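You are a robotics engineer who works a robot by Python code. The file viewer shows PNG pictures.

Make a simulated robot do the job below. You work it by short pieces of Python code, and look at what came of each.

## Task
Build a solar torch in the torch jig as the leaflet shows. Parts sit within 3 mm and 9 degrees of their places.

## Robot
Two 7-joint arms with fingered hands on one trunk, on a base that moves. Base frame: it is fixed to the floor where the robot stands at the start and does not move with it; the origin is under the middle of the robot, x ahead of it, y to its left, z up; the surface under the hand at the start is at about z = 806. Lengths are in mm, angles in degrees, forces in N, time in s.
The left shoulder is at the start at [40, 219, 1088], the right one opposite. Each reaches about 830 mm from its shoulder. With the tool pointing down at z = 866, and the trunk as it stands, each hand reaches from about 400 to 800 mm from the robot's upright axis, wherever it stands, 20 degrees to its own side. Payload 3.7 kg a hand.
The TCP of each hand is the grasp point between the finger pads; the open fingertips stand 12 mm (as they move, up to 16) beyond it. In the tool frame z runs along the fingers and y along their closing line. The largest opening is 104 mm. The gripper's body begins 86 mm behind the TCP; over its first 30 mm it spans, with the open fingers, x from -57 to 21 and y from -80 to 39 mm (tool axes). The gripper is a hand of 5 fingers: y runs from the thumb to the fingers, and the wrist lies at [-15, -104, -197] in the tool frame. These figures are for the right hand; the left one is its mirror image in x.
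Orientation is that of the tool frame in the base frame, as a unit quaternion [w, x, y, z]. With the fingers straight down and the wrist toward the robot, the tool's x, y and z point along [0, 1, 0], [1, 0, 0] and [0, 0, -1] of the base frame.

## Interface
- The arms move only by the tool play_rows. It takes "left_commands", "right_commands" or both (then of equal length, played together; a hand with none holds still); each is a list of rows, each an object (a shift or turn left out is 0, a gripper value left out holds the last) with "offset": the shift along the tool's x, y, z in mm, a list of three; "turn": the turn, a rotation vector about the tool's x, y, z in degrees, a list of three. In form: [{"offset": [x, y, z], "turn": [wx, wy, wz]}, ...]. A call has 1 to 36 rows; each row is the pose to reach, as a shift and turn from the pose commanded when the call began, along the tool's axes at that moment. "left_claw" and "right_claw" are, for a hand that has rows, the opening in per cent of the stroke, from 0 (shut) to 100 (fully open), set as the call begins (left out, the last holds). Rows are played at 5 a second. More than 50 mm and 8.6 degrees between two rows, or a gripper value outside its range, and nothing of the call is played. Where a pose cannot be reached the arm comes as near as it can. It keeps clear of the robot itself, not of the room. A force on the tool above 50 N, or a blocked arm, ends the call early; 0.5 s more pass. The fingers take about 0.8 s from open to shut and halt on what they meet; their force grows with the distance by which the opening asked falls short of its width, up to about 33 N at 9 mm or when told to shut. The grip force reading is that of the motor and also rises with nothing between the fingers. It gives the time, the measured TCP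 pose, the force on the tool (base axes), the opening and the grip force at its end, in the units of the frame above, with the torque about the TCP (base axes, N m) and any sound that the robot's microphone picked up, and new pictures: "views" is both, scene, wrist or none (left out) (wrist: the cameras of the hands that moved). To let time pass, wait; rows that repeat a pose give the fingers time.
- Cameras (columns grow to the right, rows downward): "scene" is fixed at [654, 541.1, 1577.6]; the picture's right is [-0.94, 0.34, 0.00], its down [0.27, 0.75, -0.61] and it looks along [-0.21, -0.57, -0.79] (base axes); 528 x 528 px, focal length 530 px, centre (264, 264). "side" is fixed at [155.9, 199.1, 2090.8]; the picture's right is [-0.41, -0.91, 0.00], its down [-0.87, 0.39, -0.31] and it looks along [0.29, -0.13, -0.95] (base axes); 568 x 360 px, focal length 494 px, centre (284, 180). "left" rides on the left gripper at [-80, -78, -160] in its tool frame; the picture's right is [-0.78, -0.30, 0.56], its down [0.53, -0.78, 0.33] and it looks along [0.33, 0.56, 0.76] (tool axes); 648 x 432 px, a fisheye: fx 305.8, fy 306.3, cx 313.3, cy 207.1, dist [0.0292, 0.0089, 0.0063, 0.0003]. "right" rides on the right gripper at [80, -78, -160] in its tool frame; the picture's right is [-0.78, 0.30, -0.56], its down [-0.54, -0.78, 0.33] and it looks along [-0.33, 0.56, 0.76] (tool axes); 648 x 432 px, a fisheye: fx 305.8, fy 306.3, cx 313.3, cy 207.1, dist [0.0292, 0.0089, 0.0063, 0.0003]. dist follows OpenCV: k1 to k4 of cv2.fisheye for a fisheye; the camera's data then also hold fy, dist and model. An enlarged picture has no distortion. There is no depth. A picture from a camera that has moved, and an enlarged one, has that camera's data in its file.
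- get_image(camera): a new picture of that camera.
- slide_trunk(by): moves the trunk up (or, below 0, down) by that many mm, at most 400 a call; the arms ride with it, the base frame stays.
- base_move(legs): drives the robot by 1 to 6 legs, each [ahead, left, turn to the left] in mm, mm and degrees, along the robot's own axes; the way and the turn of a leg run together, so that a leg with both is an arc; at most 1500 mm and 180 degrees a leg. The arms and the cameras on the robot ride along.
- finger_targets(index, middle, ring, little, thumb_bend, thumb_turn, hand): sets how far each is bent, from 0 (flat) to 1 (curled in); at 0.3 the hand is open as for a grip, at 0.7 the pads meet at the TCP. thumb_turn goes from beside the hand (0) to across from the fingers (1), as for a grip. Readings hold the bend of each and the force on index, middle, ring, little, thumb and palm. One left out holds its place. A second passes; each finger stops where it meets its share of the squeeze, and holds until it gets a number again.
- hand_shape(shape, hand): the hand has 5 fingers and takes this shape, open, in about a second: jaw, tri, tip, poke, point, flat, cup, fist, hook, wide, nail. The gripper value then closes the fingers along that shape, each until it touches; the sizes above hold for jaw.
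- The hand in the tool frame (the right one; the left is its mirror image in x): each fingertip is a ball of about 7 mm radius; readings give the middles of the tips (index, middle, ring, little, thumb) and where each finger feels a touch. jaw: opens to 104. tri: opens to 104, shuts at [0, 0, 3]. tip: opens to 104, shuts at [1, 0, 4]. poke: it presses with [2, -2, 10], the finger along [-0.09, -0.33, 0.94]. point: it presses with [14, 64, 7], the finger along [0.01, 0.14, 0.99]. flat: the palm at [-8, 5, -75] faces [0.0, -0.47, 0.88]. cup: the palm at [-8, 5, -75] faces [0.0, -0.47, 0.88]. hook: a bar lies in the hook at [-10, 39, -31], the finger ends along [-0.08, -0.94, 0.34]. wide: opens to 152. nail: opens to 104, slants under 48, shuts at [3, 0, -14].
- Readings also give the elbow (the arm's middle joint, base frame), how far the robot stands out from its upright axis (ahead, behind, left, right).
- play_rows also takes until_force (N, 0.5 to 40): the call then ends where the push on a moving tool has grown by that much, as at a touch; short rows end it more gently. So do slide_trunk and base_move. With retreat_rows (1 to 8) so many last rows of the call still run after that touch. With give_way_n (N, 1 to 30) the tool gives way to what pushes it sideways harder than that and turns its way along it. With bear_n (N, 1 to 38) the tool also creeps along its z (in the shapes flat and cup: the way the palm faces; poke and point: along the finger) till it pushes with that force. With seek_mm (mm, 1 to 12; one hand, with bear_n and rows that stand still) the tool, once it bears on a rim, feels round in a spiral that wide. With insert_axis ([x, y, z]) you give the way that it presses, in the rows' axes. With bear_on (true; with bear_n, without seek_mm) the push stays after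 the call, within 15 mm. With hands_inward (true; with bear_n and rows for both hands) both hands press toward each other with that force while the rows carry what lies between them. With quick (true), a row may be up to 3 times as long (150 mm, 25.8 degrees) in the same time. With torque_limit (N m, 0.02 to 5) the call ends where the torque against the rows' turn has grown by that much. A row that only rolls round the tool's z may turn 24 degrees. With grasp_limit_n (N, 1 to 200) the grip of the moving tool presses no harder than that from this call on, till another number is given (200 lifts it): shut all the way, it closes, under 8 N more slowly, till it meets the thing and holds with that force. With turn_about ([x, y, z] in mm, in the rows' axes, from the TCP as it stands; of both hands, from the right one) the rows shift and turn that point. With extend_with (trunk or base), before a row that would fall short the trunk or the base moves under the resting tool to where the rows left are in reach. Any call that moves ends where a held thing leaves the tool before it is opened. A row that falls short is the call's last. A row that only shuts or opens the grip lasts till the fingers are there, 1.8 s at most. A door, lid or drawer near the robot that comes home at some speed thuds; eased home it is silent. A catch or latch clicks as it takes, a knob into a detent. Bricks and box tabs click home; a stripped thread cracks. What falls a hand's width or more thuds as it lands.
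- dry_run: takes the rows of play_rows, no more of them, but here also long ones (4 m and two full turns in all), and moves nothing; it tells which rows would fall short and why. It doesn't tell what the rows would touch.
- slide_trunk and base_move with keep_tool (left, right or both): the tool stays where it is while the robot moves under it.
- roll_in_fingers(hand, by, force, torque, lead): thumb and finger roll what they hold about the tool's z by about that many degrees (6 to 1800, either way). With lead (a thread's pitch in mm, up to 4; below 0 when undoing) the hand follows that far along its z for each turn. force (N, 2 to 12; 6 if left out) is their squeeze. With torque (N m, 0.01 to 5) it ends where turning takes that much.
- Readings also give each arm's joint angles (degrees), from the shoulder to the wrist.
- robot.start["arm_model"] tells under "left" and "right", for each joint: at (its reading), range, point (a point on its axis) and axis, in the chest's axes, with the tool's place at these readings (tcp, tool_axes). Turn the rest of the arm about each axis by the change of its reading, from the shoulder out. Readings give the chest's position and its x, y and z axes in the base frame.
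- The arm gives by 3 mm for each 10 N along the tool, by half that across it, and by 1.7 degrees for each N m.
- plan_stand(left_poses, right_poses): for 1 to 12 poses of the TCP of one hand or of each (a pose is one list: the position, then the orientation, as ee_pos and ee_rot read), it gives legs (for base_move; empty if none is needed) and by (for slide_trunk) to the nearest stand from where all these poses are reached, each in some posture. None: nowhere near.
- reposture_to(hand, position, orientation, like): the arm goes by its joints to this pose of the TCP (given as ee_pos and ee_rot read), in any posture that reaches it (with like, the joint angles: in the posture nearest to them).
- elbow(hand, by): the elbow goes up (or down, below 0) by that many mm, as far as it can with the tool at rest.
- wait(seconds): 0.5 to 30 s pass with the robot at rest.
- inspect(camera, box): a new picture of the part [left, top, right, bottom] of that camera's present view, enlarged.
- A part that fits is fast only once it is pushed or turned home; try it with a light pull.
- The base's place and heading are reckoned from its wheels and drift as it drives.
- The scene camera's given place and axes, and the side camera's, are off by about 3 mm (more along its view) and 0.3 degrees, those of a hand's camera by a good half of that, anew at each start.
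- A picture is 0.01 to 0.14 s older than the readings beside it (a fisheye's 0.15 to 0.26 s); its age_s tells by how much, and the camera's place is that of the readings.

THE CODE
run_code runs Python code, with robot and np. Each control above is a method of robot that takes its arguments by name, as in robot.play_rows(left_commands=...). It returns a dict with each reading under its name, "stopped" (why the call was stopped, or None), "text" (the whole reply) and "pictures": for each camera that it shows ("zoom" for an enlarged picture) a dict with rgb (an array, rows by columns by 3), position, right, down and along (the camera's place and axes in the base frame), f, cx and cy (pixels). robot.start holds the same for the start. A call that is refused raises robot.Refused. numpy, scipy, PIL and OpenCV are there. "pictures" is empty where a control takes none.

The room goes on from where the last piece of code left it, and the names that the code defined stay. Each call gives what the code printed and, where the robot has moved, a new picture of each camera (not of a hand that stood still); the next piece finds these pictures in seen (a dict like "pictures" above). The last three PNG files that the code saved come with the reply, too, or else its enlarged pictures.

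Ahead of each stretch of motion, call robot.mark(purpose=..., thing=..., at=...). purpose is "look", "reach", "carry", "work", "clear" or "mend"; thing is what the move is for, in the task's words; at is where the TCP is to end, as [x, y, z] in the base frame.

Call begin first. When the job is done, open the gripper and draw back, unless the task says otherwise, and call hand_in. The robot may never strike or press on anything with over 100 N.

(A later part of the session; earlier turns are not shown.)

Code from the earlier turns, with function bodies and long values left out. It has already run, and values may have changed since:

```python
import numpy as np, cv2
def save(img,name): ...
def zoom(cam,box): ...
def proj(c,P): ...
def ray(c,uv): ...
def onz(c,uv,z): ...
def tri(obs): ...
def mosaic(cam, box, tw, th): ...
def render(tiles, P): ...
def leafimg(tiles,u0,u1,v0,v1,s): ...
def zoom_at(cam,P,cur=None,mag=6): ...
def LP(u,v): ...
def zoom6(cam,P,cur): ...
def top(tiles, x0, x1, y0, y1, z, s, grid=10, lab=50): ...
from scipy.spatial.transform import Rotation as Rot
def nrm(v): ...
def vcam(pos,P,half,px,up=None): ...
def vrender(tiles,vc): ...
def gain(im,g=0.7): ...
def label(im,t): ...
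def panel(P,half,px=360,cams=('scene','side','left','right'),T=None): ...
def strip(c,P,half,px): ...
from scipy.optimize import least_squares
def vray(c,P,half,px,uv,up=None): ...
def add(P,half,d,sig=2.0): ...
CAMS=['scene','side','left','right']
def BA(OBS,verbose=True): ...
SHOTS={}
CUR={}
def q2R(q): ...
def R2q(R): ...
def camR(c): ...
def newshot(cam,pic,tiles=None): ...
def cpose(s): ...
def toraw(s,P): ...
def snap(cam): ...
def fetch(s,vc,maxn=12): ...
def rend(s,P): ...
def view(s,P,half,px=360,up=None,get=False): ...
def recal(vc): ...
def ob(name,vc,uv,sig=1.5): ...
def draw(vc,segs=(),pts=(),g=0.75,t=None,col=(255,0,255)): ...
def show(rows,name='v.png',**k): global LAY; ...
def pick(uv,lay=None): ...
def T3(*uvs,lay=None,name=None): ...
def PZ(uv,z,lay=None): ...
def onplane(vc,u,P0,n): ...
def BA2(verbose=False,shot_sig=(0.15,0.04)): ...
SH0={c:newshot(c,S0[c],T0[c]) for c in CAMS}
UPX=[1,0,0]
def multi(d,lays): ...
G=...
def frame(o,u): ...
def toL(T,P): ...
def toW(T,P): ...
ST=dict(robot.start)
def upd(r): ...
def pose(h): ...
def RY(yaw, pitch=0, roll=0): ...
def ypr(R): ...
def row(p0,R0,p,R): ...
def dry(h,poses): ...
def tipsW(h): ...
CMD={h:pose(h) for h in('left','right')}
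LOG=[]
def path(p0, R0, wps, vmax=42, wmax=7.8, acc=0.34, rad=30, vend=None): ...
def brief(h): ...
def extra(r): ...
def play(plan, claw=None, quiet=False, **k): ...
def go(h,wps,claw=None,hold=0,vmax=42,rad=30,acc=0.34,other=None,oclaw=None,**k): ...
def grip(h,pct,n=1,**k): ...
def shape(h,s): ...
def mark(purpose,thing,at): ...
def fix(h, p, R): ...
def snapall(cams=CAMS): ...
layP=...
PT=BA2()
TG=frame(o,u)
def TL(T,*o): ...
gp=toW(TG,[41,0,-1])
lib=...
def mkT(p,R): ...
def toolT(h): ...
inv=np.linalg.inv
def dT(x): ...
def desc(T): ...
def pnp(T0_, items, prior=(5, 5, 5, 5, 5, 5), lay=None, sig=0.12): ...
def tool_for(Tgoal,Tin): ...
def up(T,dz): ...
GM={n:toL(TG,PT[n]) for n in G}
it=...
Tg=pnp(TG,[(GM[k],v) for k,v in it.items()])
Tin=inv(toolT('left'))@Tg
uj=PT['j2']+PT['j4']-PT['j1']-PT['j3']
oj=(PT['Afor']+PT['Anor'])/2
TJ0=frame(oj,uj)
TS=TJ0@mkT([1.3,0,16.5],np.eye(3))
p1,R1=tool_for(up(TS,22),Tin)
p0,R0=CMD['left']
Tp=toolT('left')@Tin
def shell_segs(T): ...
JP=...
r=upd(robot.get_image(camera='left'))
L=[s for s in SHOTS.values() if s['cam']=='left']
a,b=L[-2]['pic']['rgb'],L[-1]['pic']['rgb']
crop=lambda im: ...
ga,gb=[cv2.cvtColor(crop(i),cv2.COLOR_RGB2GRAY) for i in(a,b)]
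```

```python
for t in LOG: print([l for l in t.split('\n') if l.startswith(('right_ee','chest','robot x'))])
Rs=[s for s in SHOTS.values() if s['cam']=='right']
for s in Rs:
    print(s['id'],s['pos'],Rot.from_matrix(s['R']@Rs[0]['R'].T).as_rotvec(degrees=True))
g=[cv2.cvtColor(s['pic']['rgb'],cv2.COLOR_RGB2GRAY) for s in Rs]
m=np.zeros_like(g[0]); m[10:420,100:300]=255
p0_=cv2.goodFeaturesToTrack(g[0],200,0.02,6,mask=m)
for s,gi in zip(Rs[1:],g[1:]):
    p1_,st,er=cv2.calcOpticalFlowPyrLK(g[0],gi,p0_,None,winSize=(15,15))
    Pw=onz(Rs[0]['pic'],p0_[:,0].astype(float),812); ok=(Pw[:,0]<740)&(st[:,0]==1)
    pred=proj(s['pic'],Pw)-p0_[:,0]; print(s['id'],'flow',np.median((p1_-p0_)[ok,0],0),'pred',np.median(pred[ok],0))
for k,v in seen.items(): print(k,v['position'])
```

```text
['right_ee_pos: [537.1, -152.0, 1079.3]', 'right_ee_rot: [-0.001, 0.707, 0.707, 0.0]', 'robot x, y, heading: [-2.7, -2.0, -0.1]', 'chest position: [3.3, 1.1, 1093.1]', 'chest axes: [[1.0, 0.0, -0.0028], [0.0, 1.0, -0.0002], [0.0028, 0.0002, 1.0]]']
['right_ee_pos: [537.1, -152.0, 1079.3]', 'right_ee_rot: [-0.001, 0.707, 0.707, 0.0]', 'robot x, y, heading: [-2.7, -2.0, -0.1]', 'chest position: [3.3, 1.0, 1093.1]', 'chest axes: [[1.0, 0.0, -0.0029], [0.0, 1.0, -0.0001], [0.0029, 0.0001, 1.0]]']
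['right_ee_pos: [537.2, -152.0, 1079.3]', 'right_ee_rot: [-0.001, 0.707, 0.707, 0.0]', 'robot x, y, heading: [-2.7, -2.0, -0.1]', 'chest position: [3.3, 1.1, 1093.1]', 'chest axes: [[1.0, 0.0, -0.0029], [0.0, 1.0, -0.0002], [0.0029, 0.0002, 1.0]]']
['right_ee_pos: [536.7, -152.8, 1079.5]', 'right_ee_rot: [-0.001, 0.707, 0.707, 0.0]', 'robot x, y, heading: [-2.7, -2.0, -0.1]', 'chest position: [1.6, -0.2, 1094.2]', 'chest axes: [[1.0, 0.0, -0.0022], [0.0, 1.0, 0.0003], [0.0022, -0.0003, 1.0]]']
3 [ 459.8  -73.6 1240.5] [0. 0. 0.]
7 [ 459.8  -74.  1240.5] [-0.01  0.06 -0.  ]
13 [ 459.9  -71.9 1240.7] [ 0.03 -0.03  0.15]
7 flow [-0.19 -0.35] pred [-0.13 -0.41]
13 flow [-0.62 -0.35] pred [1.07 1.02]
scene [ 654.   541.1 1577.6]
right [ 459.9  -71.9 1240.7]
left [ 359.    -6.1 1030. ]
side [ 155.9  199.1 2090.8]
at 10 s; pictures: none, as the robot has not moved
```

```python
def settle(t=0.6):
    r=upd(robot.wait(seconds=t)); return r
def relcam(c):
    s=CUR[c]; p,R=pose(c); return R.T@(s['pos']-p),Rot.from_matrix(R.T@s['R']).as_rotvec(degrees=True)
settle(0.8); print(brief('left')); print(brief('right')); print(ST['chest position'])
snapall(); print(relcam('left'),relcam('right'))
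s=CUR['right']; gi=cv2.cvtColor(s['pic']['rgb'],cv2.COLOR_RGB2GRAY)
p1_,st,er=cv2.calcOpticalFlowPyrLK(g[0],gi,p0_,None,winSize=(15,15)); Pw=onz(Rs[0]['pic'],p0_[:,0].astype(float),812); ok=(Pw[:,0]<740)&(st[:,0]==1)
print('flow',np.median((p1_-p0_)[ok,0],0),'pred',np.median((proj(s['pic'],Pw)-p0_[:,0])[ok],0))
Tp=toolT('left')@Tin
lay=show([[view('left',toW(Tp,[85,0,-15]),75,(1300,800),UPX,get=True)],[view('scene',toW(Tp,[65,0,-15]),95,(1300,620),UPX,get=True)]],'v.png',g=0.6,pts=JP+[toW(Tp,m) for m in GM.values()])
```

```text
left p=[432.9  73.8 869.9] ypr=[ 0.97  0.41 -0.08] F=[-0.8  0.3 -0.4] gap=34.1 grip=13.3 ff=[7.7, 6.5, 0.0, 0.0, 14.3, 0.1]
right p=[ 536.8 -152.8 1079.4] ypr=[0.   0.08 0.08] F=[ 0.4 -0.6  0.5] gap=103.3 grip=0.0 ff=[0.0, 0.0, 0.0, 0.1, 0.1, 0.0]
[1.7, -0.2, 1094.2]
(array([ -79.15,  -76.58, -159.45]), array([ -38.64,  -38.59, -143.49])) (array([  81.13,  -77.03, -160.98]), array([-38.66,  38.4 , 143.55]))
flow [-0.42 -0.5 ] pred [1.07 1.01]
at 11 s; pictures: scene, side, v.png
```

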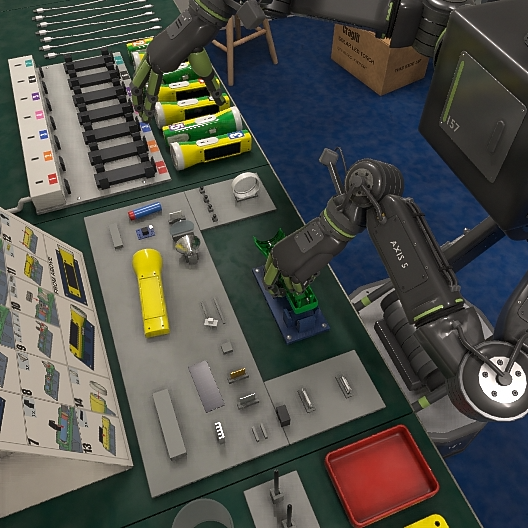

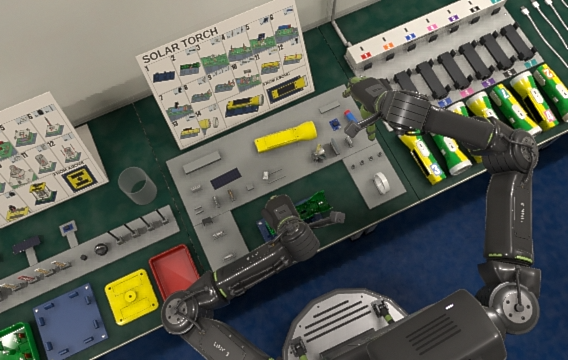

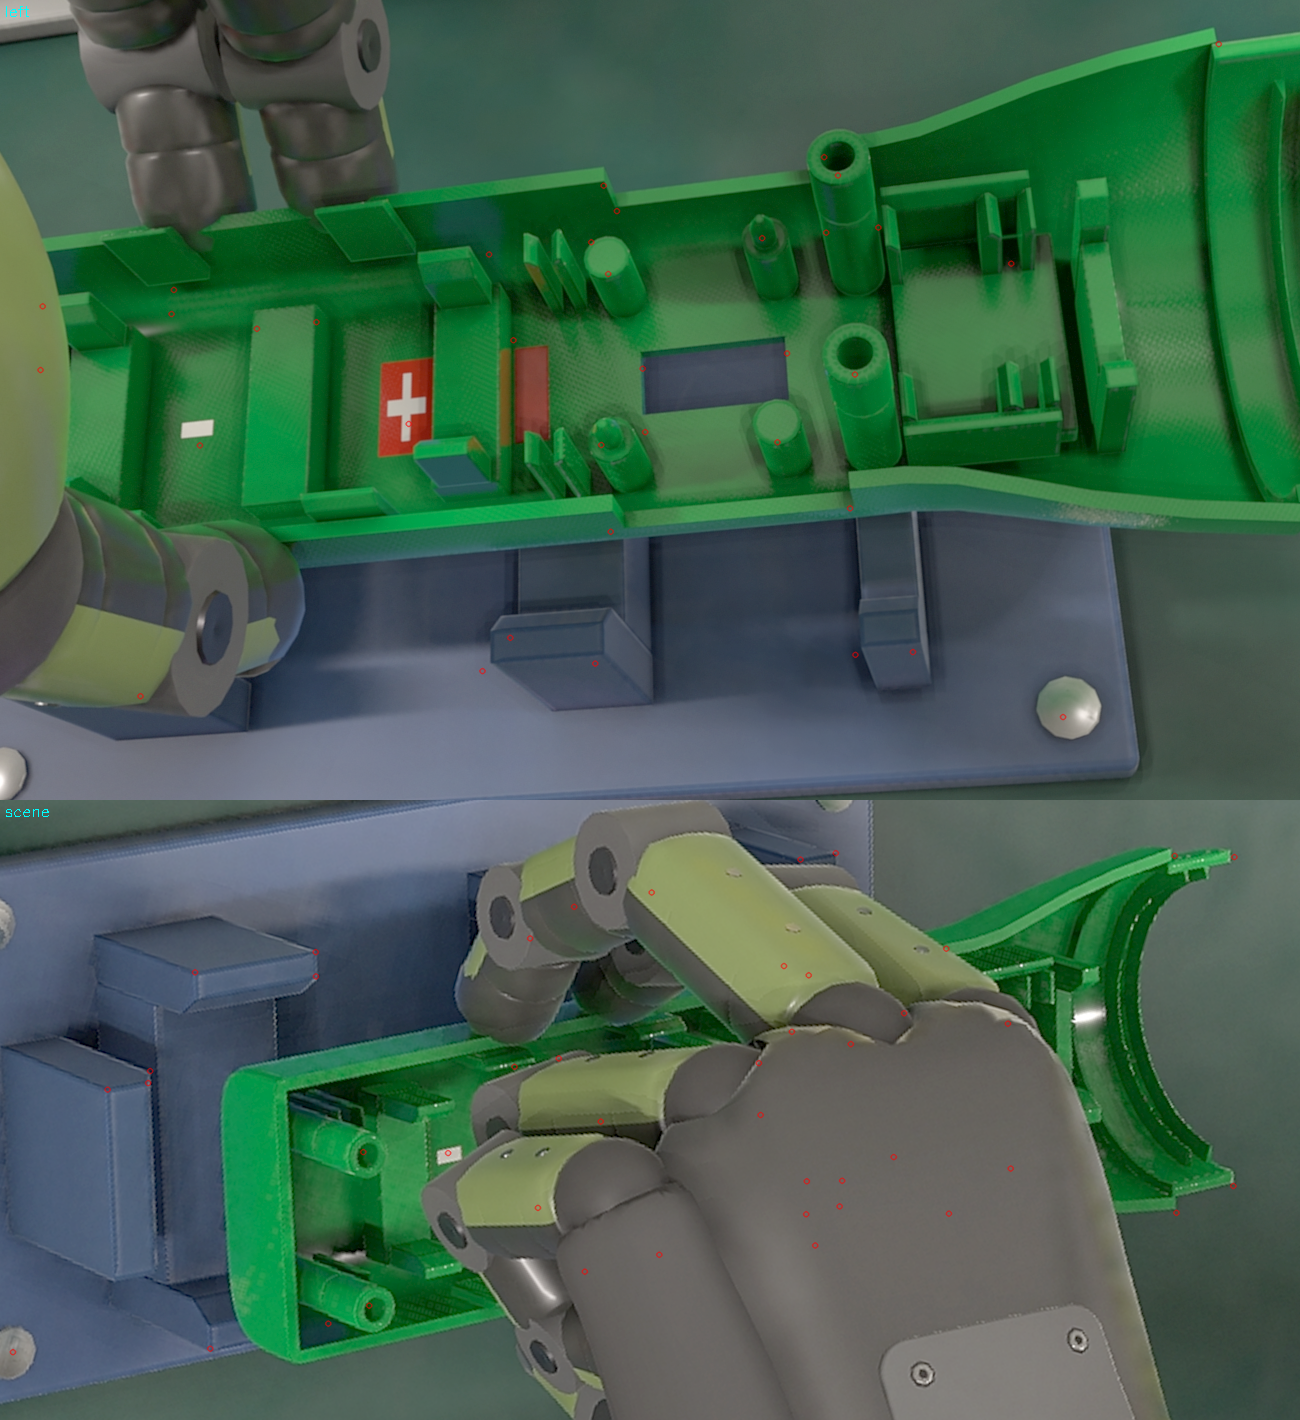

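```python
lib=r'''
MOUNT={'left':mkT([-80,-78,-160.],Rot.from_rotvec([-38.63,-38.45,-143.55],degrees=True).as_matrix()),'right':mkT([80,-78,-160.],Rot.from_rotvec([-38.63,38.45,143.55],degrees=True).as_matrix())}
def rebase(s,w=0.55):
    if s['cam'] not in MOUNT or 'tool' not in s or 'pos0' in s: return
    Te=mkT(*s['tool'][s['cam']])@MOUNT[s['cam']]; s['pos0']=s['pos'].copy(); s['Rr']=s['R'].copy()
    s['pos']=(1-w)*s['pos']+w*Te[:3,3]; s['R']=s['R']@Rot.from_rotvec(w*Rot.from_matrix(s['R'].T@Te[:3,:3]).as_rotvec()).as_matrix()
def toraw(s,P):
    p,R=cpose(s); return s.get('pos0',s['pos'])+((np.asarray(P,float)-p)@R)@s.get('Rr',s['R']).T
def snapall(cams=CAMS):
    for c in cams:
        s=snap(c); s['tool']={h:pose(h) for h in('left','right')}; s['tips']={h:np.array(ST[h+'_fingertips']) for h in('left','right')}; s['cmd']=dict(CMD); rebase(s)
def camT(s): return mkT(*cpose(s))
def truetool(h):
    # tool pose implied by the (localised) hand camera shot
    s=CUR[h]; return mkT(s['pos'],s['R'])@dT(s['d'])@inv(MOUNT[h])
def loc(items,lay=None,sig=0.1,prior=(0.5,0.5,0.5,0.08,0.08,0.08)):
    # items: (world point, picked uv); localises each shot that has picks
    by={}
    for P,uv in items:
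        vc,u=pick(uv,lay); by.setdefault(vc['shot']['id'],[]).append((np.array(P,float),ray(vc,u)@vc['R0']))
    for i,O in by.items():
        s=SHOTS[i]
        def e(x):
            s['d']=x; p,R=cpose(s); return np.array([np.cross(P-p,R@d) for P,d in O])
        so=least_squares(lambda x:np.r_[e(x).ravel()/sig,x/np.array(prior)],np.zeros(6),loss='soft_l1',f_scale=2)
        print('loc',s['cam'],so.x,'res',np.linalg.norm(e(so.x),axis=1))
def delta(Tnow,Tgoal,h):
    # commanded tool pose that takes a held thing from Tnow to Tgoal
    T=Tgoal@inv(Tnow)@truetool(h); Tt=truetool(h); pc,Rc=CMD[h]
    return pc+T[:3,3]-Tt[:3,3], T[:3,:3]@Tt[:3,:3].T@Rc
'''
open('lib5.py','w').write(lib); exec(lib)
for c in('left','right'): SH0[c]['tool']={h:(np.array(robot.start[h+'_ee_pos']),q2R(robot.start[h+'_ee_rot'])) for h in('left','right')}
for s in SHOTS.values(): rebase(s)
multi({k:[v] for k,v in dict(Bnor=[(492,661)],Bnof=[(604,655)],Cnor=[(862,647)],Cnof=[(918,642)],j4=[(1069,708)]).items()},[lay])
it=dict(g_minus=(197,429),g_plus=(406,407),g_postf=(607,258),g_postn=(777,424),g_ff=(838,157),g_fn=(854,353),g_nfr=(603,168),g_nb=(616,195),g_wfr=(641,352),g_wff=(785,337),g_wnr=(643,414),g_hf=(1214,29),g_nnf=(850,488))
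it2=dict(g_rf=(364,1158),g_rn=(372,1309),g_minus=(449,1155),g_tf=(1229,850),g_tn=(1232,1181),g_hf=(1172,848),g_hn=(1175,1208))
PT=BA2(shot_sig=(0.45,0.08))
u=(PT['g_ff']+PT['g_fn']-PT['g_rf']-PT['g_rn']); o=(PT['g_rf']+PT['g_rn'])/2; o[2]=np.mean([PT[k][2] for k in('g_nfr','g_nnf','g_nnr','g_nff')]); TG=frame(o,u)
GM={n:toL(TG,PT[n]) for n in G}
uj=PT['j2']+PT['j4']-PT['j1']-PT['j3']; oj=(PT['Afor']+PT['Anor'])/2; oj[2]=(PT['Sf'][2]+PT['Sn'][2])/2
TJ0=frame(oj,uj); TS=TJ0@mkT([1.3,0,16.5],np.eye(3)); print(desc(TJ0))
Tg=pnp(Tp,[(GM[k],v) for k,v in it.items()]+[(GM[k],v) for k,v in it2.items()])
print('shell rel goal',desc(inv(TS)@Tg)); print(desc(inv(truetool('left'))@Tg))
p1,R1=delta(Tg,TS,'left'); print(p1-CMD['left'][0],ypr(R1))
```

```text
cal [[-0.35, -1.54, 3.77, 0.4, 0.14, -0.23], [-2.02, -1.02, -0.65, -0.06, -0.02, 0.07], [-0.73, 0.82, -2.46, 0.04, -0.07, -0.11], [0.14, 0.12, 3.55, 0.02, 0.11, 0.06]] 
sd hand [0.97 0.93 1.24 0.08 0.08 0.08 0.97 0.95 1.3  0.08 0.09 0.08] rms 0.135 max 0.71 ('g_pinn', 0) shot dev max [0.45 0.44 0.34 0.09 0.05 0.09]
p=[429.14 117.47 826.73] rot=[ -0.     0.   -88.63]
pnp d [-0.8   0.25  1.31 -0.06  0.57  0.41] sd [0.03 0.08 0.13 0.15 0.06 0.04] res [0.2  0.17 0.09 0.06 0.12 0.18 0.22 0.18 0.09 0.05 0.18 0.15 0.1  0.59 0.23 0.13 0.29 0.27 0.25 0.23]
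shell rel goal p=[ 0.46 -0.89 25.97] rot=[-0.16  0.62  0.7 ]
p=[41.   -4.28  0.66] rot=[  -1.71 -179.35    0.36]
[  0.38   0.43 -25.52] [-0.05  0.14 -0.74]
at 11 s; pictures: none, as the robot has not moved
```

```python
r=go('left',[(p1+[0,0,14],R1,9),(p1+[0,0,-2],R1,4)],until_force=5,rad=5)
print(pose('left')[0]-p1)
```

```text
left p=[434.2  75.  843.8] ypr=[-0.16  0.16 -0.65] F=[0.3 0.2 3.4] gap=34.1 grip=14.2 ff=[8.0, 6.7, 0.0, 0.0, 14.6, 0.0] err [ 0.11 -0.45  3.37]
  t 12.8 stopped: None | left_touch: [[-8.4, 19.0, 3.7], [8.1, 19.8, 4.0], -, -, [0.1, -22.3, 2.5]] | left joints allow a turn about the tool's z of: [240.0, -90.0]
[ 0.11 -0.45  1.37]
at 13 s; pictures: scene, left, side
```

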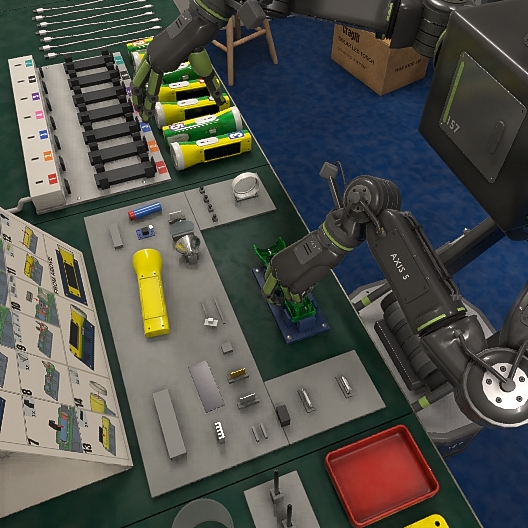

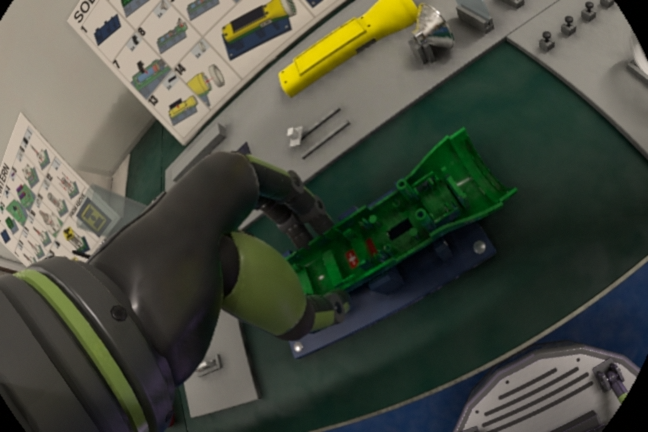

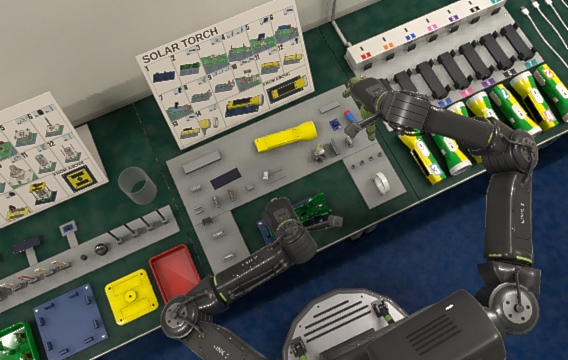

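```python
SL=(PT['s1']+PT['s2']+PT['s3']+PT['s4'])/4; du=PT['s1']+PT['s2']-PT['s3']-PT['s4']; ysl=np.degrees(np.arctan2(du[1],du[0]))
kn=[T3(*[u],lay=layP) if 0 else None for u in []]
print(SL,ysl)
p0,R0=CMD['left']
mark('clear','green lower shell',p0+[0,0,55])
grip('left',58)
go('left',[(p0+[0,0,55],R0,25)])
mark('reach','white slider',SL+[0,0,9])
shape('left','tip')
r=go('left',[(SL+[-30,0,75],RY(ysl*0.8)),(SL+[0,0,35],RY(ysl),20)],claw=20,rad=35)
print(ST['left_fingertips'])
snapall(); tp=tipsW('left')
lay=show([[view('left',SL+[0,0,18],35,700,get=True),view('scene',SL+[0,0,30],50,700,get=True)],[view('right',SL+[0,0,35],55,700,get=True),view('side',SL+[0,0,30],50,700,get=True)]],'v.png',pts=[tp[0],tp[4]]+[PT[k] for k in('s1','s2','s3','s4')])
```

```text
[574.89  68.46 816.71] -27.861940587148553
left p=[434.2  75.5 842.3] ypr=[-0.16  0.24 -0.57] F=[-0.2 -0.7 -0.2] gap=60.7 grip=0.1 ff=[0.0, 0.0, 0.0, 0.0, 0.1, 0.0] err [0.11 0.05 1.87]
  t 14.3 stopped: None | left_mean force: [-0.17, 0.31, 1.37] | right_mean force: [-0.02, -0.09, -0.17] | left joints allow a turn about the tool's z of: [240.0, -90.0]
left p=[432.6  74.6 895.7] ypr=[-0.16  0.24 -0.57] F=[0.  0.5 0.5] gap=60.7 grip=0.0 ff=[0.0, 0.1, 0.0, 0.1, 0.0, 0.1] err [-1.49 -0.85  0.27]
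  t 16.3 stopped: None | left joints allow a turn about the tool's z of: [240.0, -90.0]
left tip [[-1.5, 53.7, 3.7], [7.9, -4.1, -43.4], [25.2, -6.0, -56.0], [36.4, -8.7, -62.1], [-0.6, -59.1, 2.2]] 94.0 None
left p=[573.4  67.5 853.4] ypr=[-27.84   0.     0.  ] F=[ 0.1 -0.4  1. ] gap=19.2 grip=0.1 ff=[0.0, 0.0, 0.0, 0.1, 0.1, 0.1] err [-1.49 -0.96  1.69]
  t 19.4 stopped: None | left joints allow a turn about the tool's z of: [90.0, -130.0]
[[-1.2, 12.2, 1.6], [10.0, -3.6, -47.9], [25.2, -6.0, -56.0], [35.9, -7.5, -61.8], [-0.9, -14.8, 2.4]]
at 19 s; pictures: scene, left, side, v.png
```

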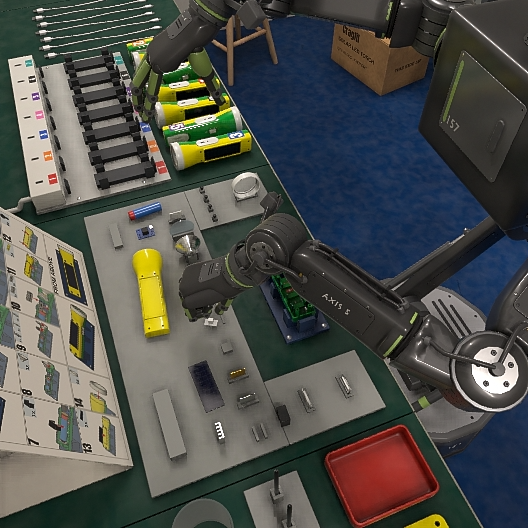

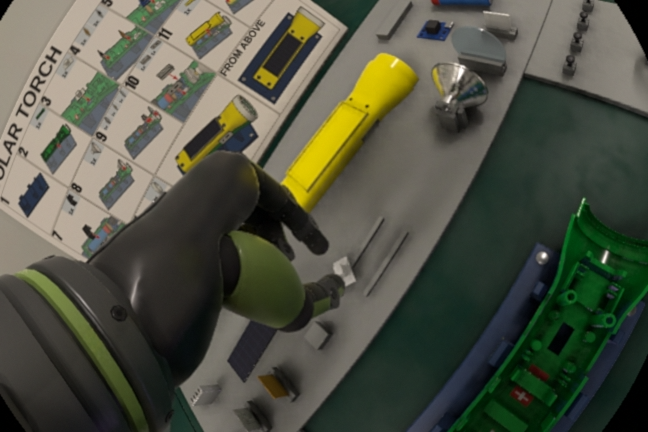

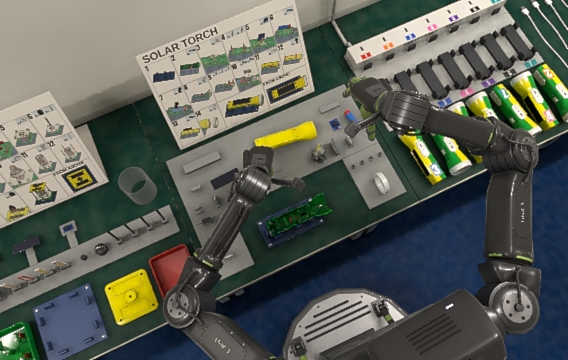

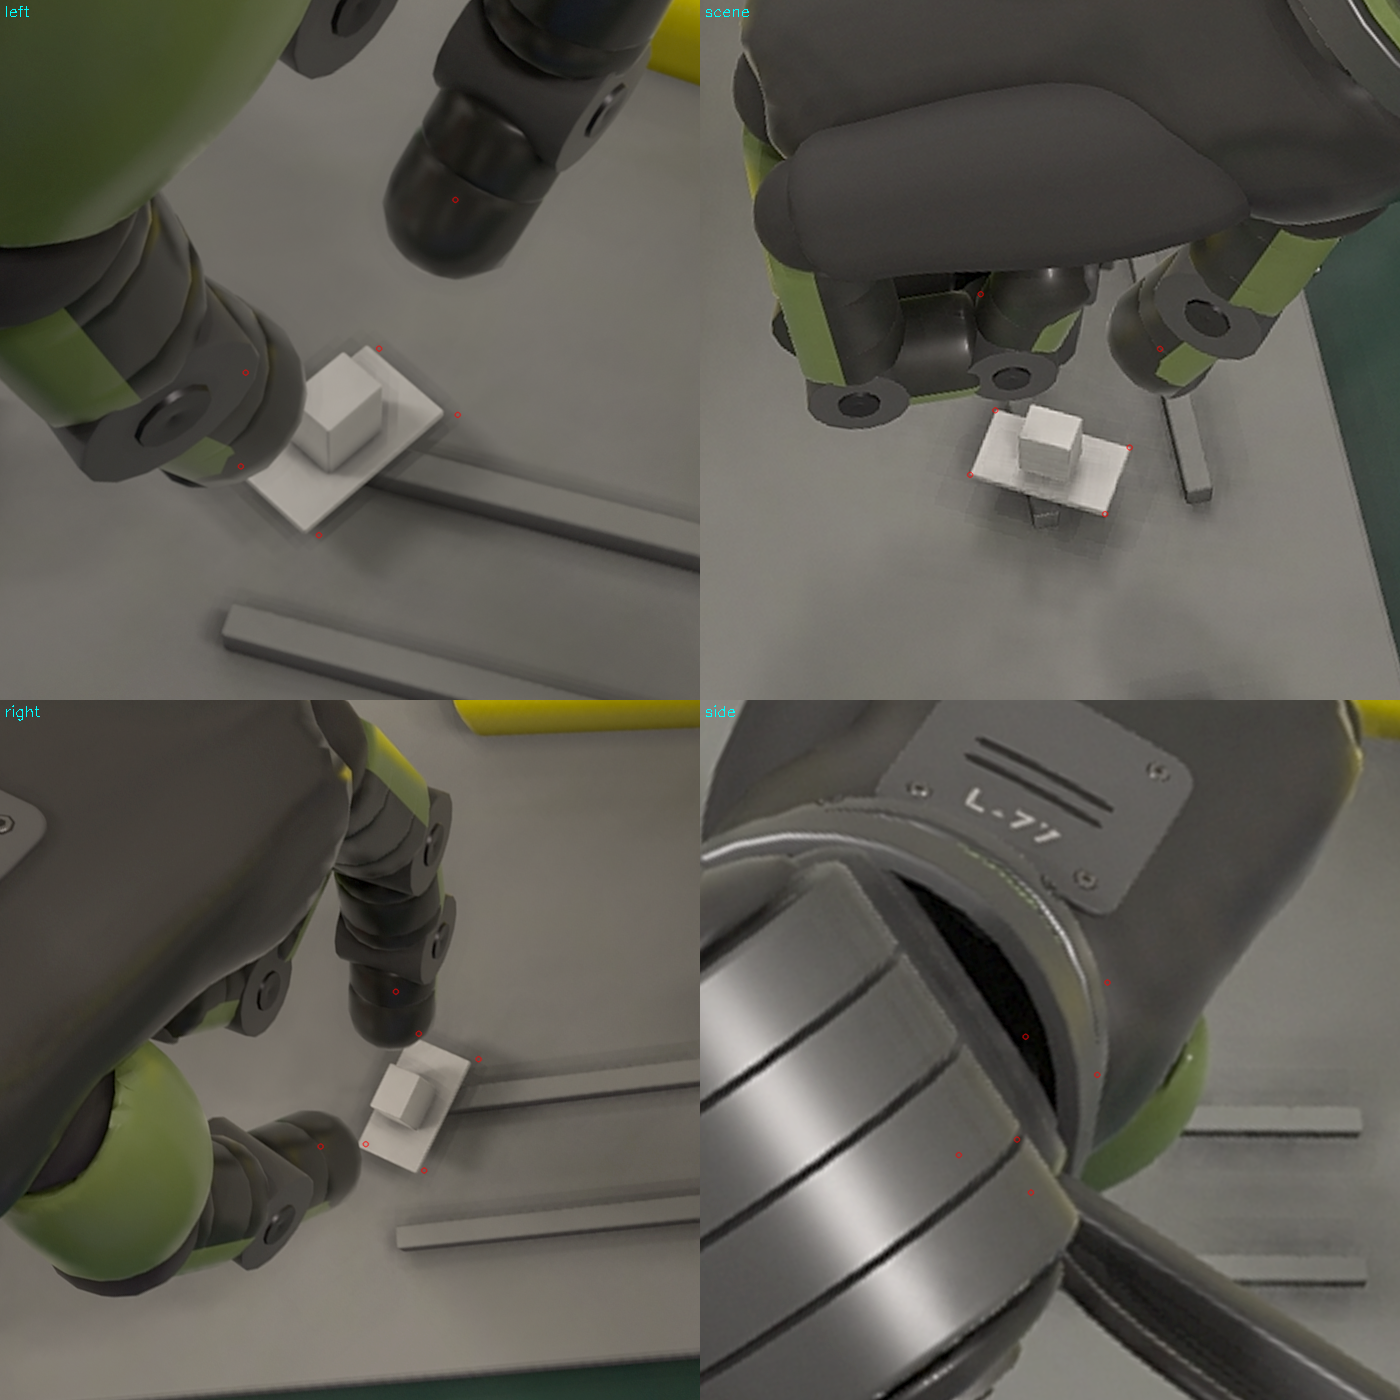

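```python
layA=lay
multi({k:[v] for k,v in dict(s1=[(367,346),(413,1035)],s2=[(444,411),(473,1062)],s3=[(305,533),(418,1173)],s4=[(359,1143)]).items()},[lay])
JP=[PT[k] for k in 'Afor Afof Afif Anor Anof Bfor Bfof Bnor Bnof Cfor Cfof Cnor Cnof Efr Eff Efc Sf Sn j1 j2 j3 j4'.split()]
layB=show([[view('left',toW(TS,[95,0,-5]),80,(1400,560),UPX,get=True)],[view('right',toW(TS,[95,0,-5]),80,(1400,560),UPX,get=True)],[view('side',toW(TS,[75,0,-5]),95,(1400,520),UPX,get=True)]],'v.png',g=0.6,pts=JP+[toW(TS,m) for m in GM.values()])
```

```text
at 19 s; pictures: v.png
```

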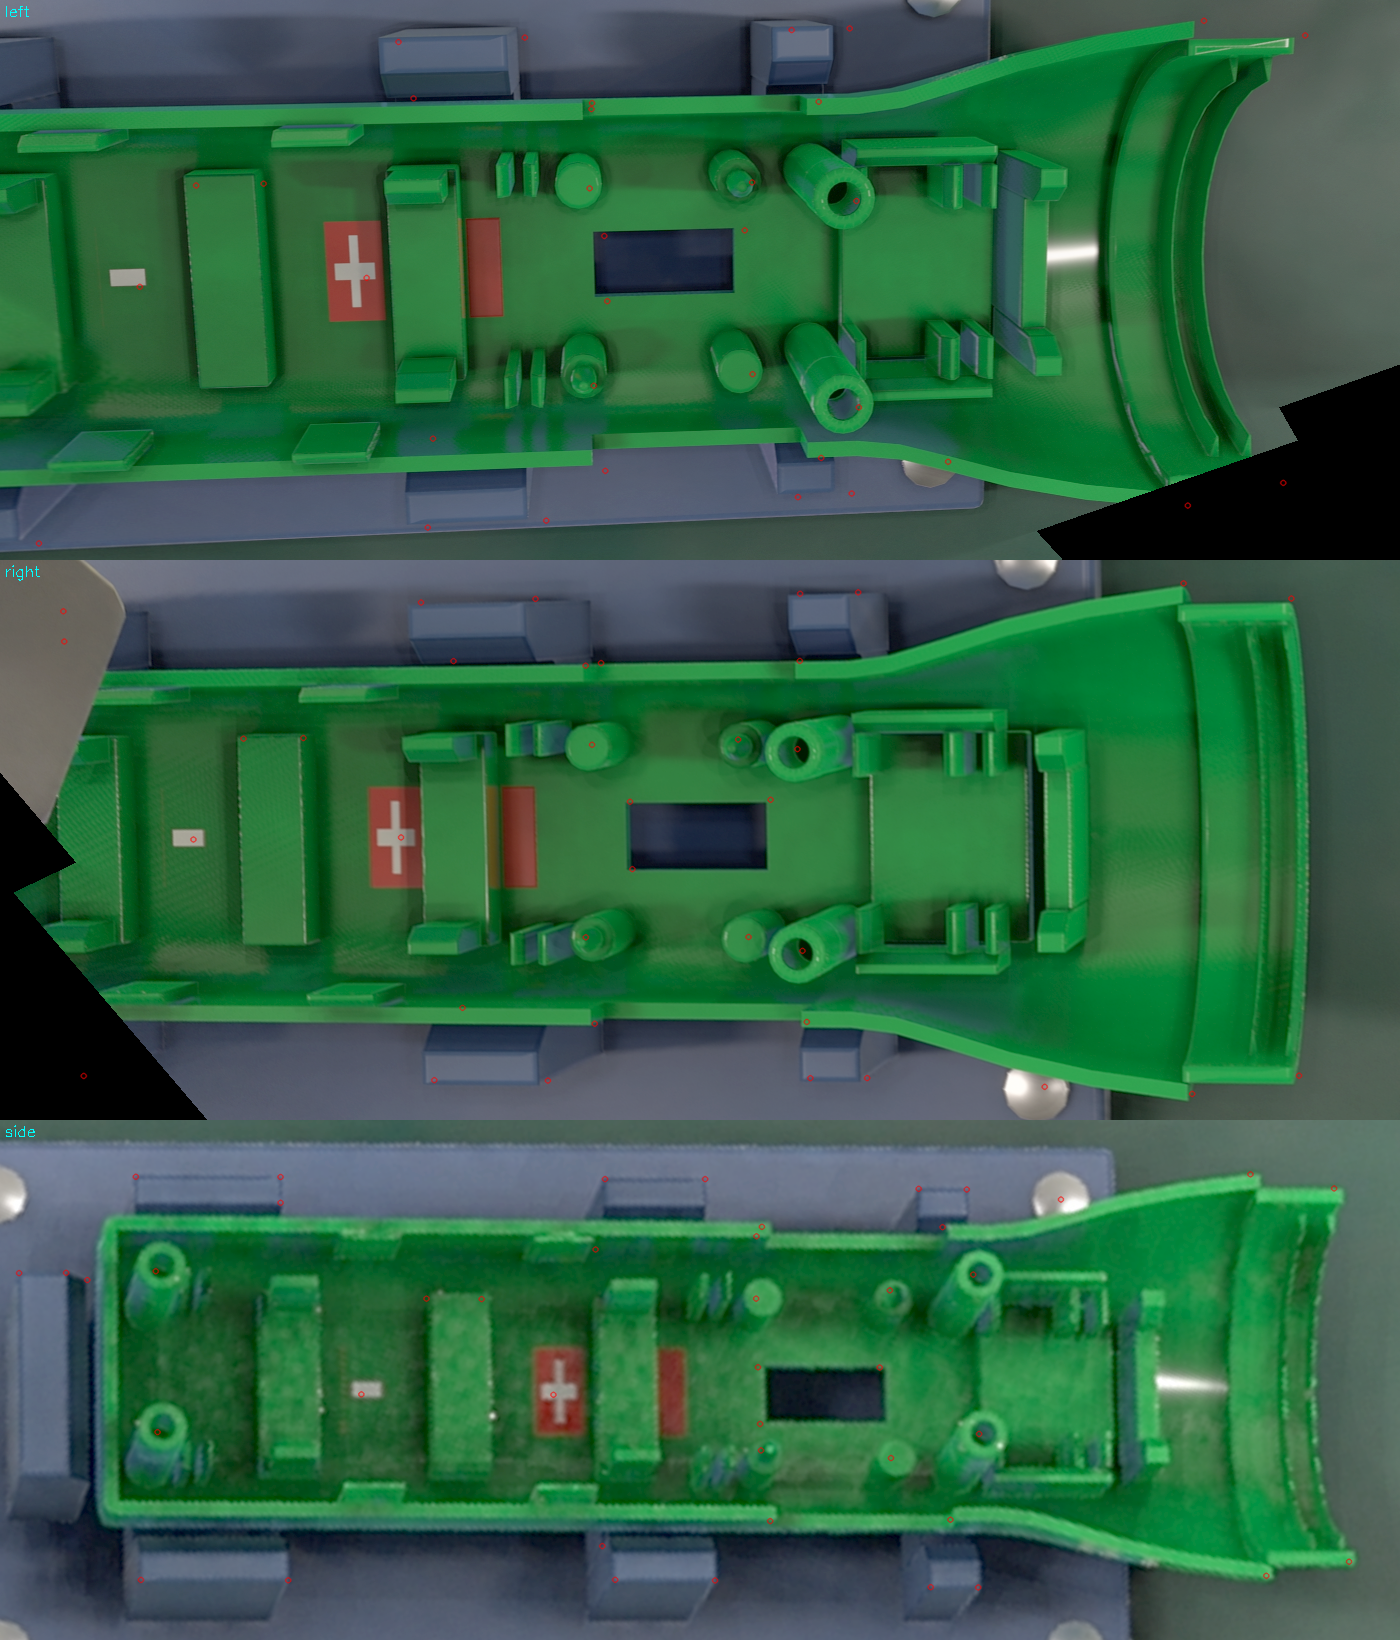

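```python
def multi1(d,lay):
    for n,l in d.items():
        for uv in l: vc,u=pick(uv,lay); ob(n,vc,u)
multi1(dict(Bfor=[(381,40),(411,606)],Bfof=[(504,37),(525,602)],Cfor=[(774,28),(789,597)],Cfof=[(831,27),(848,595)],Bnor=[(409,522),(426,1083)],Bnof=[(526,517),(539,1083)],Cnor=[(779,491),(802,1081)],Cnof=[(832,489),(860,1080)],j4=[(1036,1088)]),layB)
H=dict(minus=[(128,277),(188,838),(367,1389)],plus=[(355,271),(396,837),(559,1391)],postf=[(578,183),(588,747),(763,1298)],postn=[(738,368),(745,940),(897,1459)],ff=[(843,197),(794,752),(980,1274)],fn=[(843,402),(797,954),(985,1435)],
 wfr=[(594,232),(626,802)],wff=[(733,228),(767,802)],wnr=[(595,297),(628,870)],hf=[(1194,21),(1181,587),(1259,1175)],tf=[(1294,38),(1289,603),(1342,1190)],nnr=[(592,465),(590,1025)],nnf=[(807,455),(802,1026)],hn=[(1188,1100),(1272,1579)],tn=[(1294,1083),(1355,1565)],rf=[(163,1266)],rn=[(163,1428)])
multi1({'h_'+k:v for k,v in H.items()},layB)
PT=BA2(shot_sig=(0.5,0.08))
def reframe():
    global TG,GM,TJ0,JP
    u=(PT['g_ff']+PT['g_fn']-PT['g_rf']-PT['g_rn']); o=(PT['g_rf']+PT['g_rn'])/2; o[2]=np.mean([PT[k][2] for k in('g_nfr','g_nnf','g_nnr','g_nff')]); TG=frame(o,u)
    GM={n:toL(TG,PT[n]) for n in G}
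    uj=PT['j2']+PT['j4']-PT['j1']-PT['j3']; oj=(PT['Afor']+PT['Anor'])/2; oj[2]=(PT['Sf'][2]+PT['Sn'][2])/2; TJ0=frame(oj,uj)
    JP=[PT[k] for k in 'Afor Afof Afif Anor Anof Bfor Bfof Bnor Bnof Cfor Cfof Cnor Cnof Efr Eff Efc j1 j2 j3 j4'.split()]
reframe()
TS=pnp(TJ0@mkT([1.3,0,16.5],np.eye(3)),[(GM['g_'+k],uv) for k,l in H.items() for uv in l],lay=layB,prior=(2,2,1,0.2,0.2,0.5)); print(desc(TS),desc(inv(TJ0)@TS))
Tt=truetool('left'); print('true tool',Tt[:3,3],ypr(Tt[:3,:3]),'cmd',CMD['left'][0],'read',pose('left')[0])
Pi,r=T3((456,206),(392,1005),lay=layA); Pt,r2=T3((223,405),(313,1158),(1163,343),lay=layA)
print('index',Pi,toL(Tt,Pi),r,'thumb',Pt,toL(Tt,Pt),r2)
SL=(PT['s1']+PT['s2']+PT['s3']+PT['s4'])/4; du=PT['s1']+PT['s2']-PT['s3']-PT['s4']; TSL=frame(SL,du); print(desc(TSL))
for k in('s1','s2','s3','s4'): print(toL(TSL,PT[k]))
print('knob',TL(TSL,(layA,(346,352)),(layP,(265,179)),(layA,(398,1064)),(layA,(1019,436))),TL(TSL,(layA,(379,382)),(layP,(330,213)),(layA,(422,1075)),(layA,(1030,405))),TL(TSL,(layA,(329,429)),(layP,(286,305)),(layA,(401,1117)),(layA,(1081,415))))
print('knob base',TL(TSL,(layA,(330,472)),(layA,(416,1130))))
for s in SHOTS.values():
    if 'cmd' in s and s['cam']=='left' and np.any(s['d']):
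        T=mkT(s['pos'],s['R'])@dT(s['d'])@inv(MOUNT['left']); print(s['id'],'true-cmd',T[:3,3]-s['cmd']['left'][0],'true-read',T[:3,3]-s['tool']['left'][0])
```

```text
cal [[-1.33, -1.44, 3.43, 0.31, 0.12, -0.2], [-2.31, -1.17, 0.18, -0.03, -0.07, 0.11], [-1.08, -0.11, -1.33, 0.02, -0.14, -0.12], [0.17, -0.63, 5.02, 0.04, 0.1, 0.1]] 
sd hand [0.86 0.78 1.15 0.08 0.07 0.07 0.88 0.84 1.19 0.08 0.08 0.08] rms 0.135 max 0.72 ('g_pinn', 0) shot dev max [0.48 0.67 0.62 0.12 0.04 0.11]
pnp d [ 0.8   0.68  0.35  0.18 -0.04 -0.38] sd [0.02 0.05 0.14 0.11 0.07 0.03] res [0.1  0.09 0.15 0.03 0.08 0.11 0.08 0.12 0.16 0.33 0.13 0.24 0.2  0.05 0.05 0.31 0.11 0.15 0.14 0.1  0.14 0.04 0.1  0.03 0.19 0.17 0.15 0.07 0.15 0.05 0.08
 0.06 0.04 0.12 0.11 0.23 0.14 0.19 0.09 0.14]
p=[431.47 116.21 842.71] rot=[  0.11  -0.17 -89.01] p=[ 2.1   0.68 16.85] rot=[ 0.18 -0.04 -0.38]
true tool [573.09  66.84 854.09] [-27.74   0.03  -0.  ] cmd [574.89  68.46 851.71] read [573.4  67.5 853.4]
index [581.91  59.2  855.37] [-2.66 11.37 -1.28] [0.23 0.23] thumb [559.86  73.92 849.49] [  0.11 -15.     4.61] [1.48 0.8  1.33]
p=[576.57  69.19 815.93] rot=[ -0.     0.   -27.88]
[10.39  5.94  0.09]
[10.48 -5.94  0.  ]
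[-10.41  -5.96   0.06]
[-10.46   5.96  -0.14]
knob [4.09 2.62 8.81] [0.42 0.28 0.42 0.24] [ 3.95 -2.69  9.57] [0.26 0.07 0.25 0.04] [-3.79 -2.95  9.87] [0.04 0.21 0.05 0.2 ]
knob base [-4.14 -3.17  1.74] [0.17 0.17]
20 true-cmd [-1.8  -1.62  2.39] true-read [-0.31 -0.66  0.69]
at 19 s; pictures: none, as the robot has not moved
```

```python
def circ(P,n,r,k=40):
    n=nrm(n); a=nrm(np.cross(n,[0.3,0.2,1] if abs(n[2])<0.9 else [1,0,0])); b=np.cross(n,a); t=np.linspace(0,2*np.pi,k)
    return np.asarray(P)+r*(np.outer(np.cos(t),a)+np.outer(np.sin(t),b))
def draw(vc,segs=(),pts=(),g=0.75,t=None,col=(255,0,255),balls=()):
    im=np.ascontiguousarray(gain(vc['rgb'],g)); ov=im.copy()
    for sg in list(segs)+[circ(P,np.asarray(P)-vc['position'],r) for P,r in balls]:
        q=(proj(vc,np.array(sg,float))-0.5)*16
        if np.abs(q).max()<1e6: cv2.polylines(ov,[q.astype(np.int32)],False,col,1,cv2.LINE_AA,4)
    for P in pts:
        q=((proj(vc,np.array(P,float))-0.5)*16).astype(int); cv2.circle(ov,tuple(int(a) for a in q),40,(255,0,0),1,cv2.LINE_AA,4)
    im=cv2.addWeighted(im,0.3,ov,0.7,0)
    return label(im,t or vc['shot']['cam'])
def tipsT(h): return toW(truetool(h),ST[h+'_fingertips'])
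tp=tipsT('left'); c=(tp[0]+tp[4])/2
lay=show([[view('left',c,26,(700,620)),view('scene',c,26,(700,620))],[view('right',c,26,(700,620))]],'v.png',g=0.55,balls=[(tp[0],7),(tp[4],7)])
```

```text
at 19 s; pictures: v.png
```

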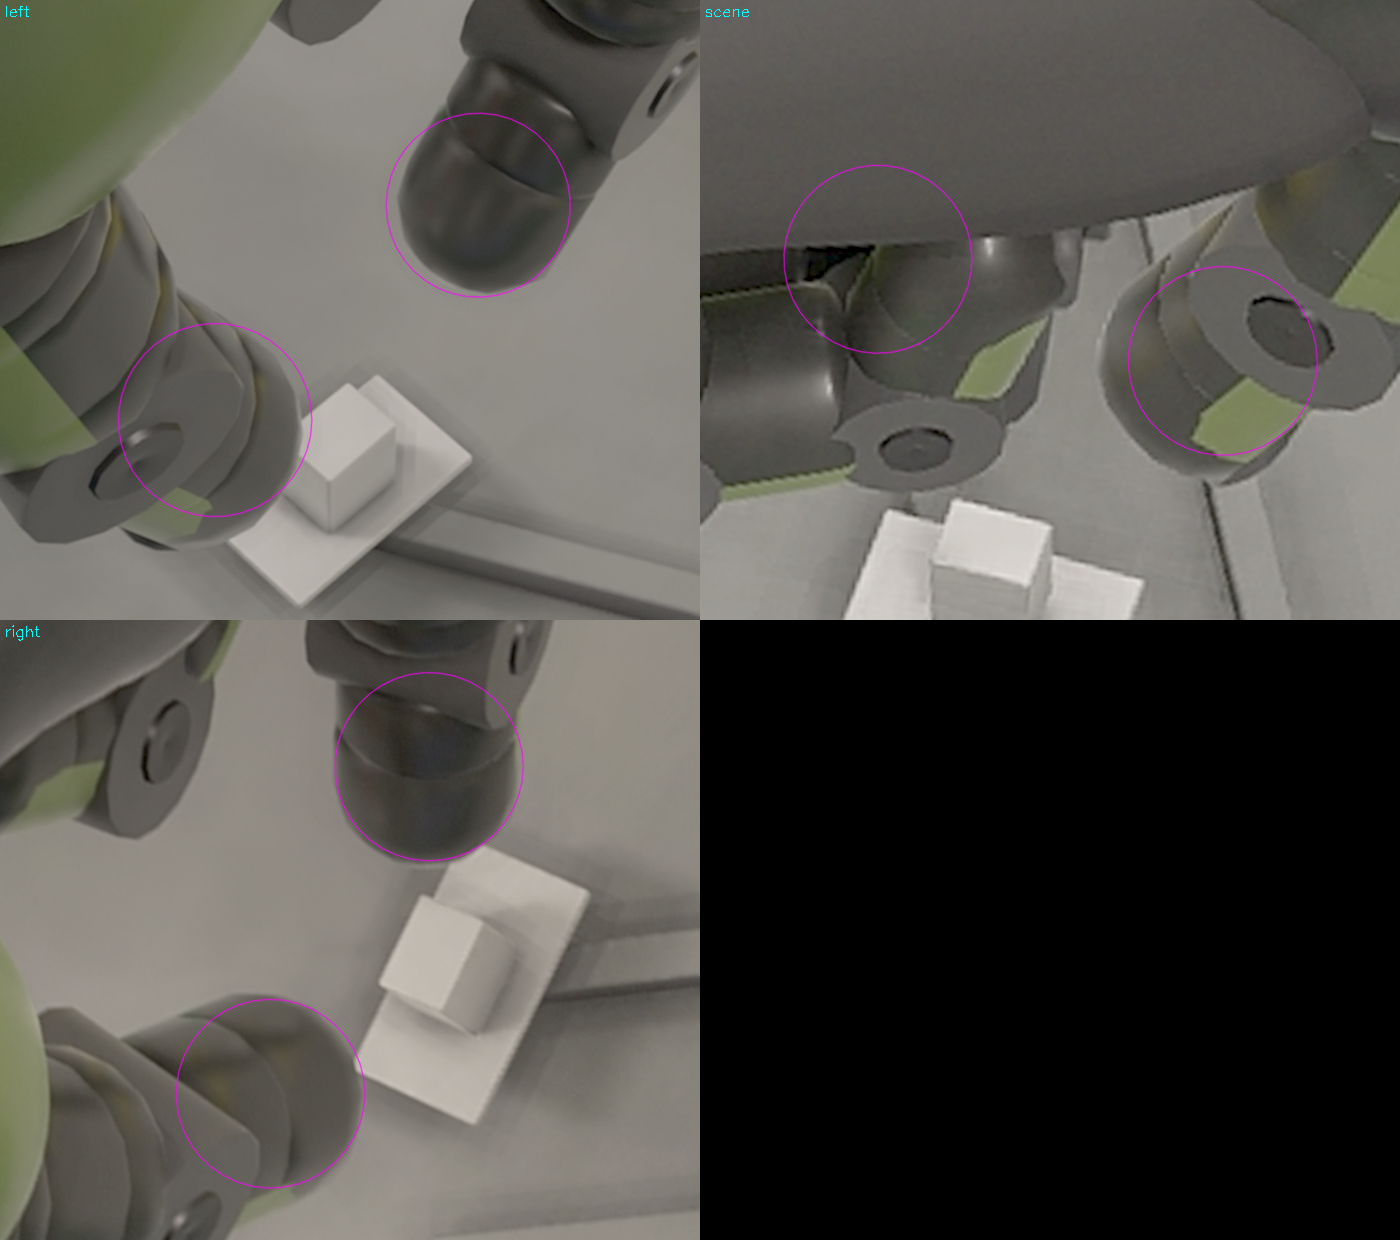

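```python
def fitball(uvs,P0,r0,lay=None,pr=(2,2,2,1)):
    O=[(recal(pick(u,lay)[0])['position'],ray(*pick(u,lay))) for u in uvs]
    f=lambda x:np.r_[[(np.linalg.norm(np.cross(P0+x[:3]-p,d))-r0-x[3])/0.15 for p,d in O],x/np.array(pr)]
    s=least_squares(f,np.zeros(4)); return P0+s.x[:3],r0+s.x[3],s.fun[:-4]*0.15
Tt=truetool('left')
P,r_,e=fitball([(298,400),(301,430),(290,475),(262,510),(275,355),(1100,365),(1107,322),(1112,415),(1145,455),(1190,478),(1222,485),(360,1090),(352,1050),(320,1012),(270,994),(352,1135),(325,1175)],tp[4],8); print(toL(Tt,P),P,r_,e)
P,r_,e=fitball([(398,195),(405,240),(440,280),(485,291),(530,280),(560,245),(336,775),(350,825),(385,855),(425,864),(470,852),(505,815),(517,765)],tp[0],7); print(toL(Tt,P),P,r_,e)
```

```text
[  0.58 -15.1    2.74] [559.99  74.38 851.36] 7.9555925541553325 [-0.68 -0.41  0.09  0.49 -1.01  1.06  1.51  0.5  -0.08 -0.37 -0.2  -0.08 -0.07 -0.33 -0.67  0.03  0.23]
[-2.51 11.28 -1.02] [581.9   59.37 855.11] 6.636043961647338 [-0.2  -0.08  0.08  0.06  0.18 -0.06  0.08  0.14  0.05 -0.05 -0.11 -0.15  0.06]
at 19 s; pictures: none, as the robot has not moved
```

```python
P,r_=T3((193,425),(1208,372)); print(P,toL(Tt,P),r_)
zt=toL(Tt,P)[2]
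# thumb ball centre 8.3 above the flange for now; midpoint of the pads at tool (-0.8,-1.2)
Rg=RY(-27.88); mid=np.array([-0.8,-1.2,zt])
goal=mkT(TSL[:3,3]+[0,0,9.3]-Rg@mid,Rg)
p1,R1=delta(Tt,goal,'left'); print(p1-CMD['left'][0])
r=go('left',[(p1+[0,0,10],R1,12),(p1,R1,5)],rad=4,hold=1)
snapall(['left','scene']); tp=tipsT('left'); c=TSL[:3,3]+[0,0,7]
SP=[PT[k] for k in('s1','s2','s3','s4')]
lay=show([[view('left',c,24,(700,620),get=True),view('scene',c,24,(700,620),get=True)]],'v.png',g=0.55,balls=[(tp[0],7),(tp[4],8)],pts=SP)
print(ST['left_fingertips'])
```

```text
[560.01  74.   850.96] [  0.25 -14.91   3.14] [1. 1.]
[  4.92   2.49 -25.72]
left p=[578.6  70.2 826.4] ypr=[-27.84   0.     0.  ] F=[ 0.   0.1 -0.1] gap=21.3 grip=0.0 ff=[0.0, 0.0, 0.0, 0.0, 0.0, 0.0] err [-1.21 -0.76  0.41]
  t 20.6 stopped: None | left joints allow a turn about the tool's z of: [90.0, -130.0]
[[-0.5, 16.8, 3.8], [8.7, -4.7, -47.1], [24.5, -6.8, -54.5], [37.2, -8.1, -62.1], [0.0, -17.7, 2.9]]
at 21 s; pictures: scene, left, side, v.png
```

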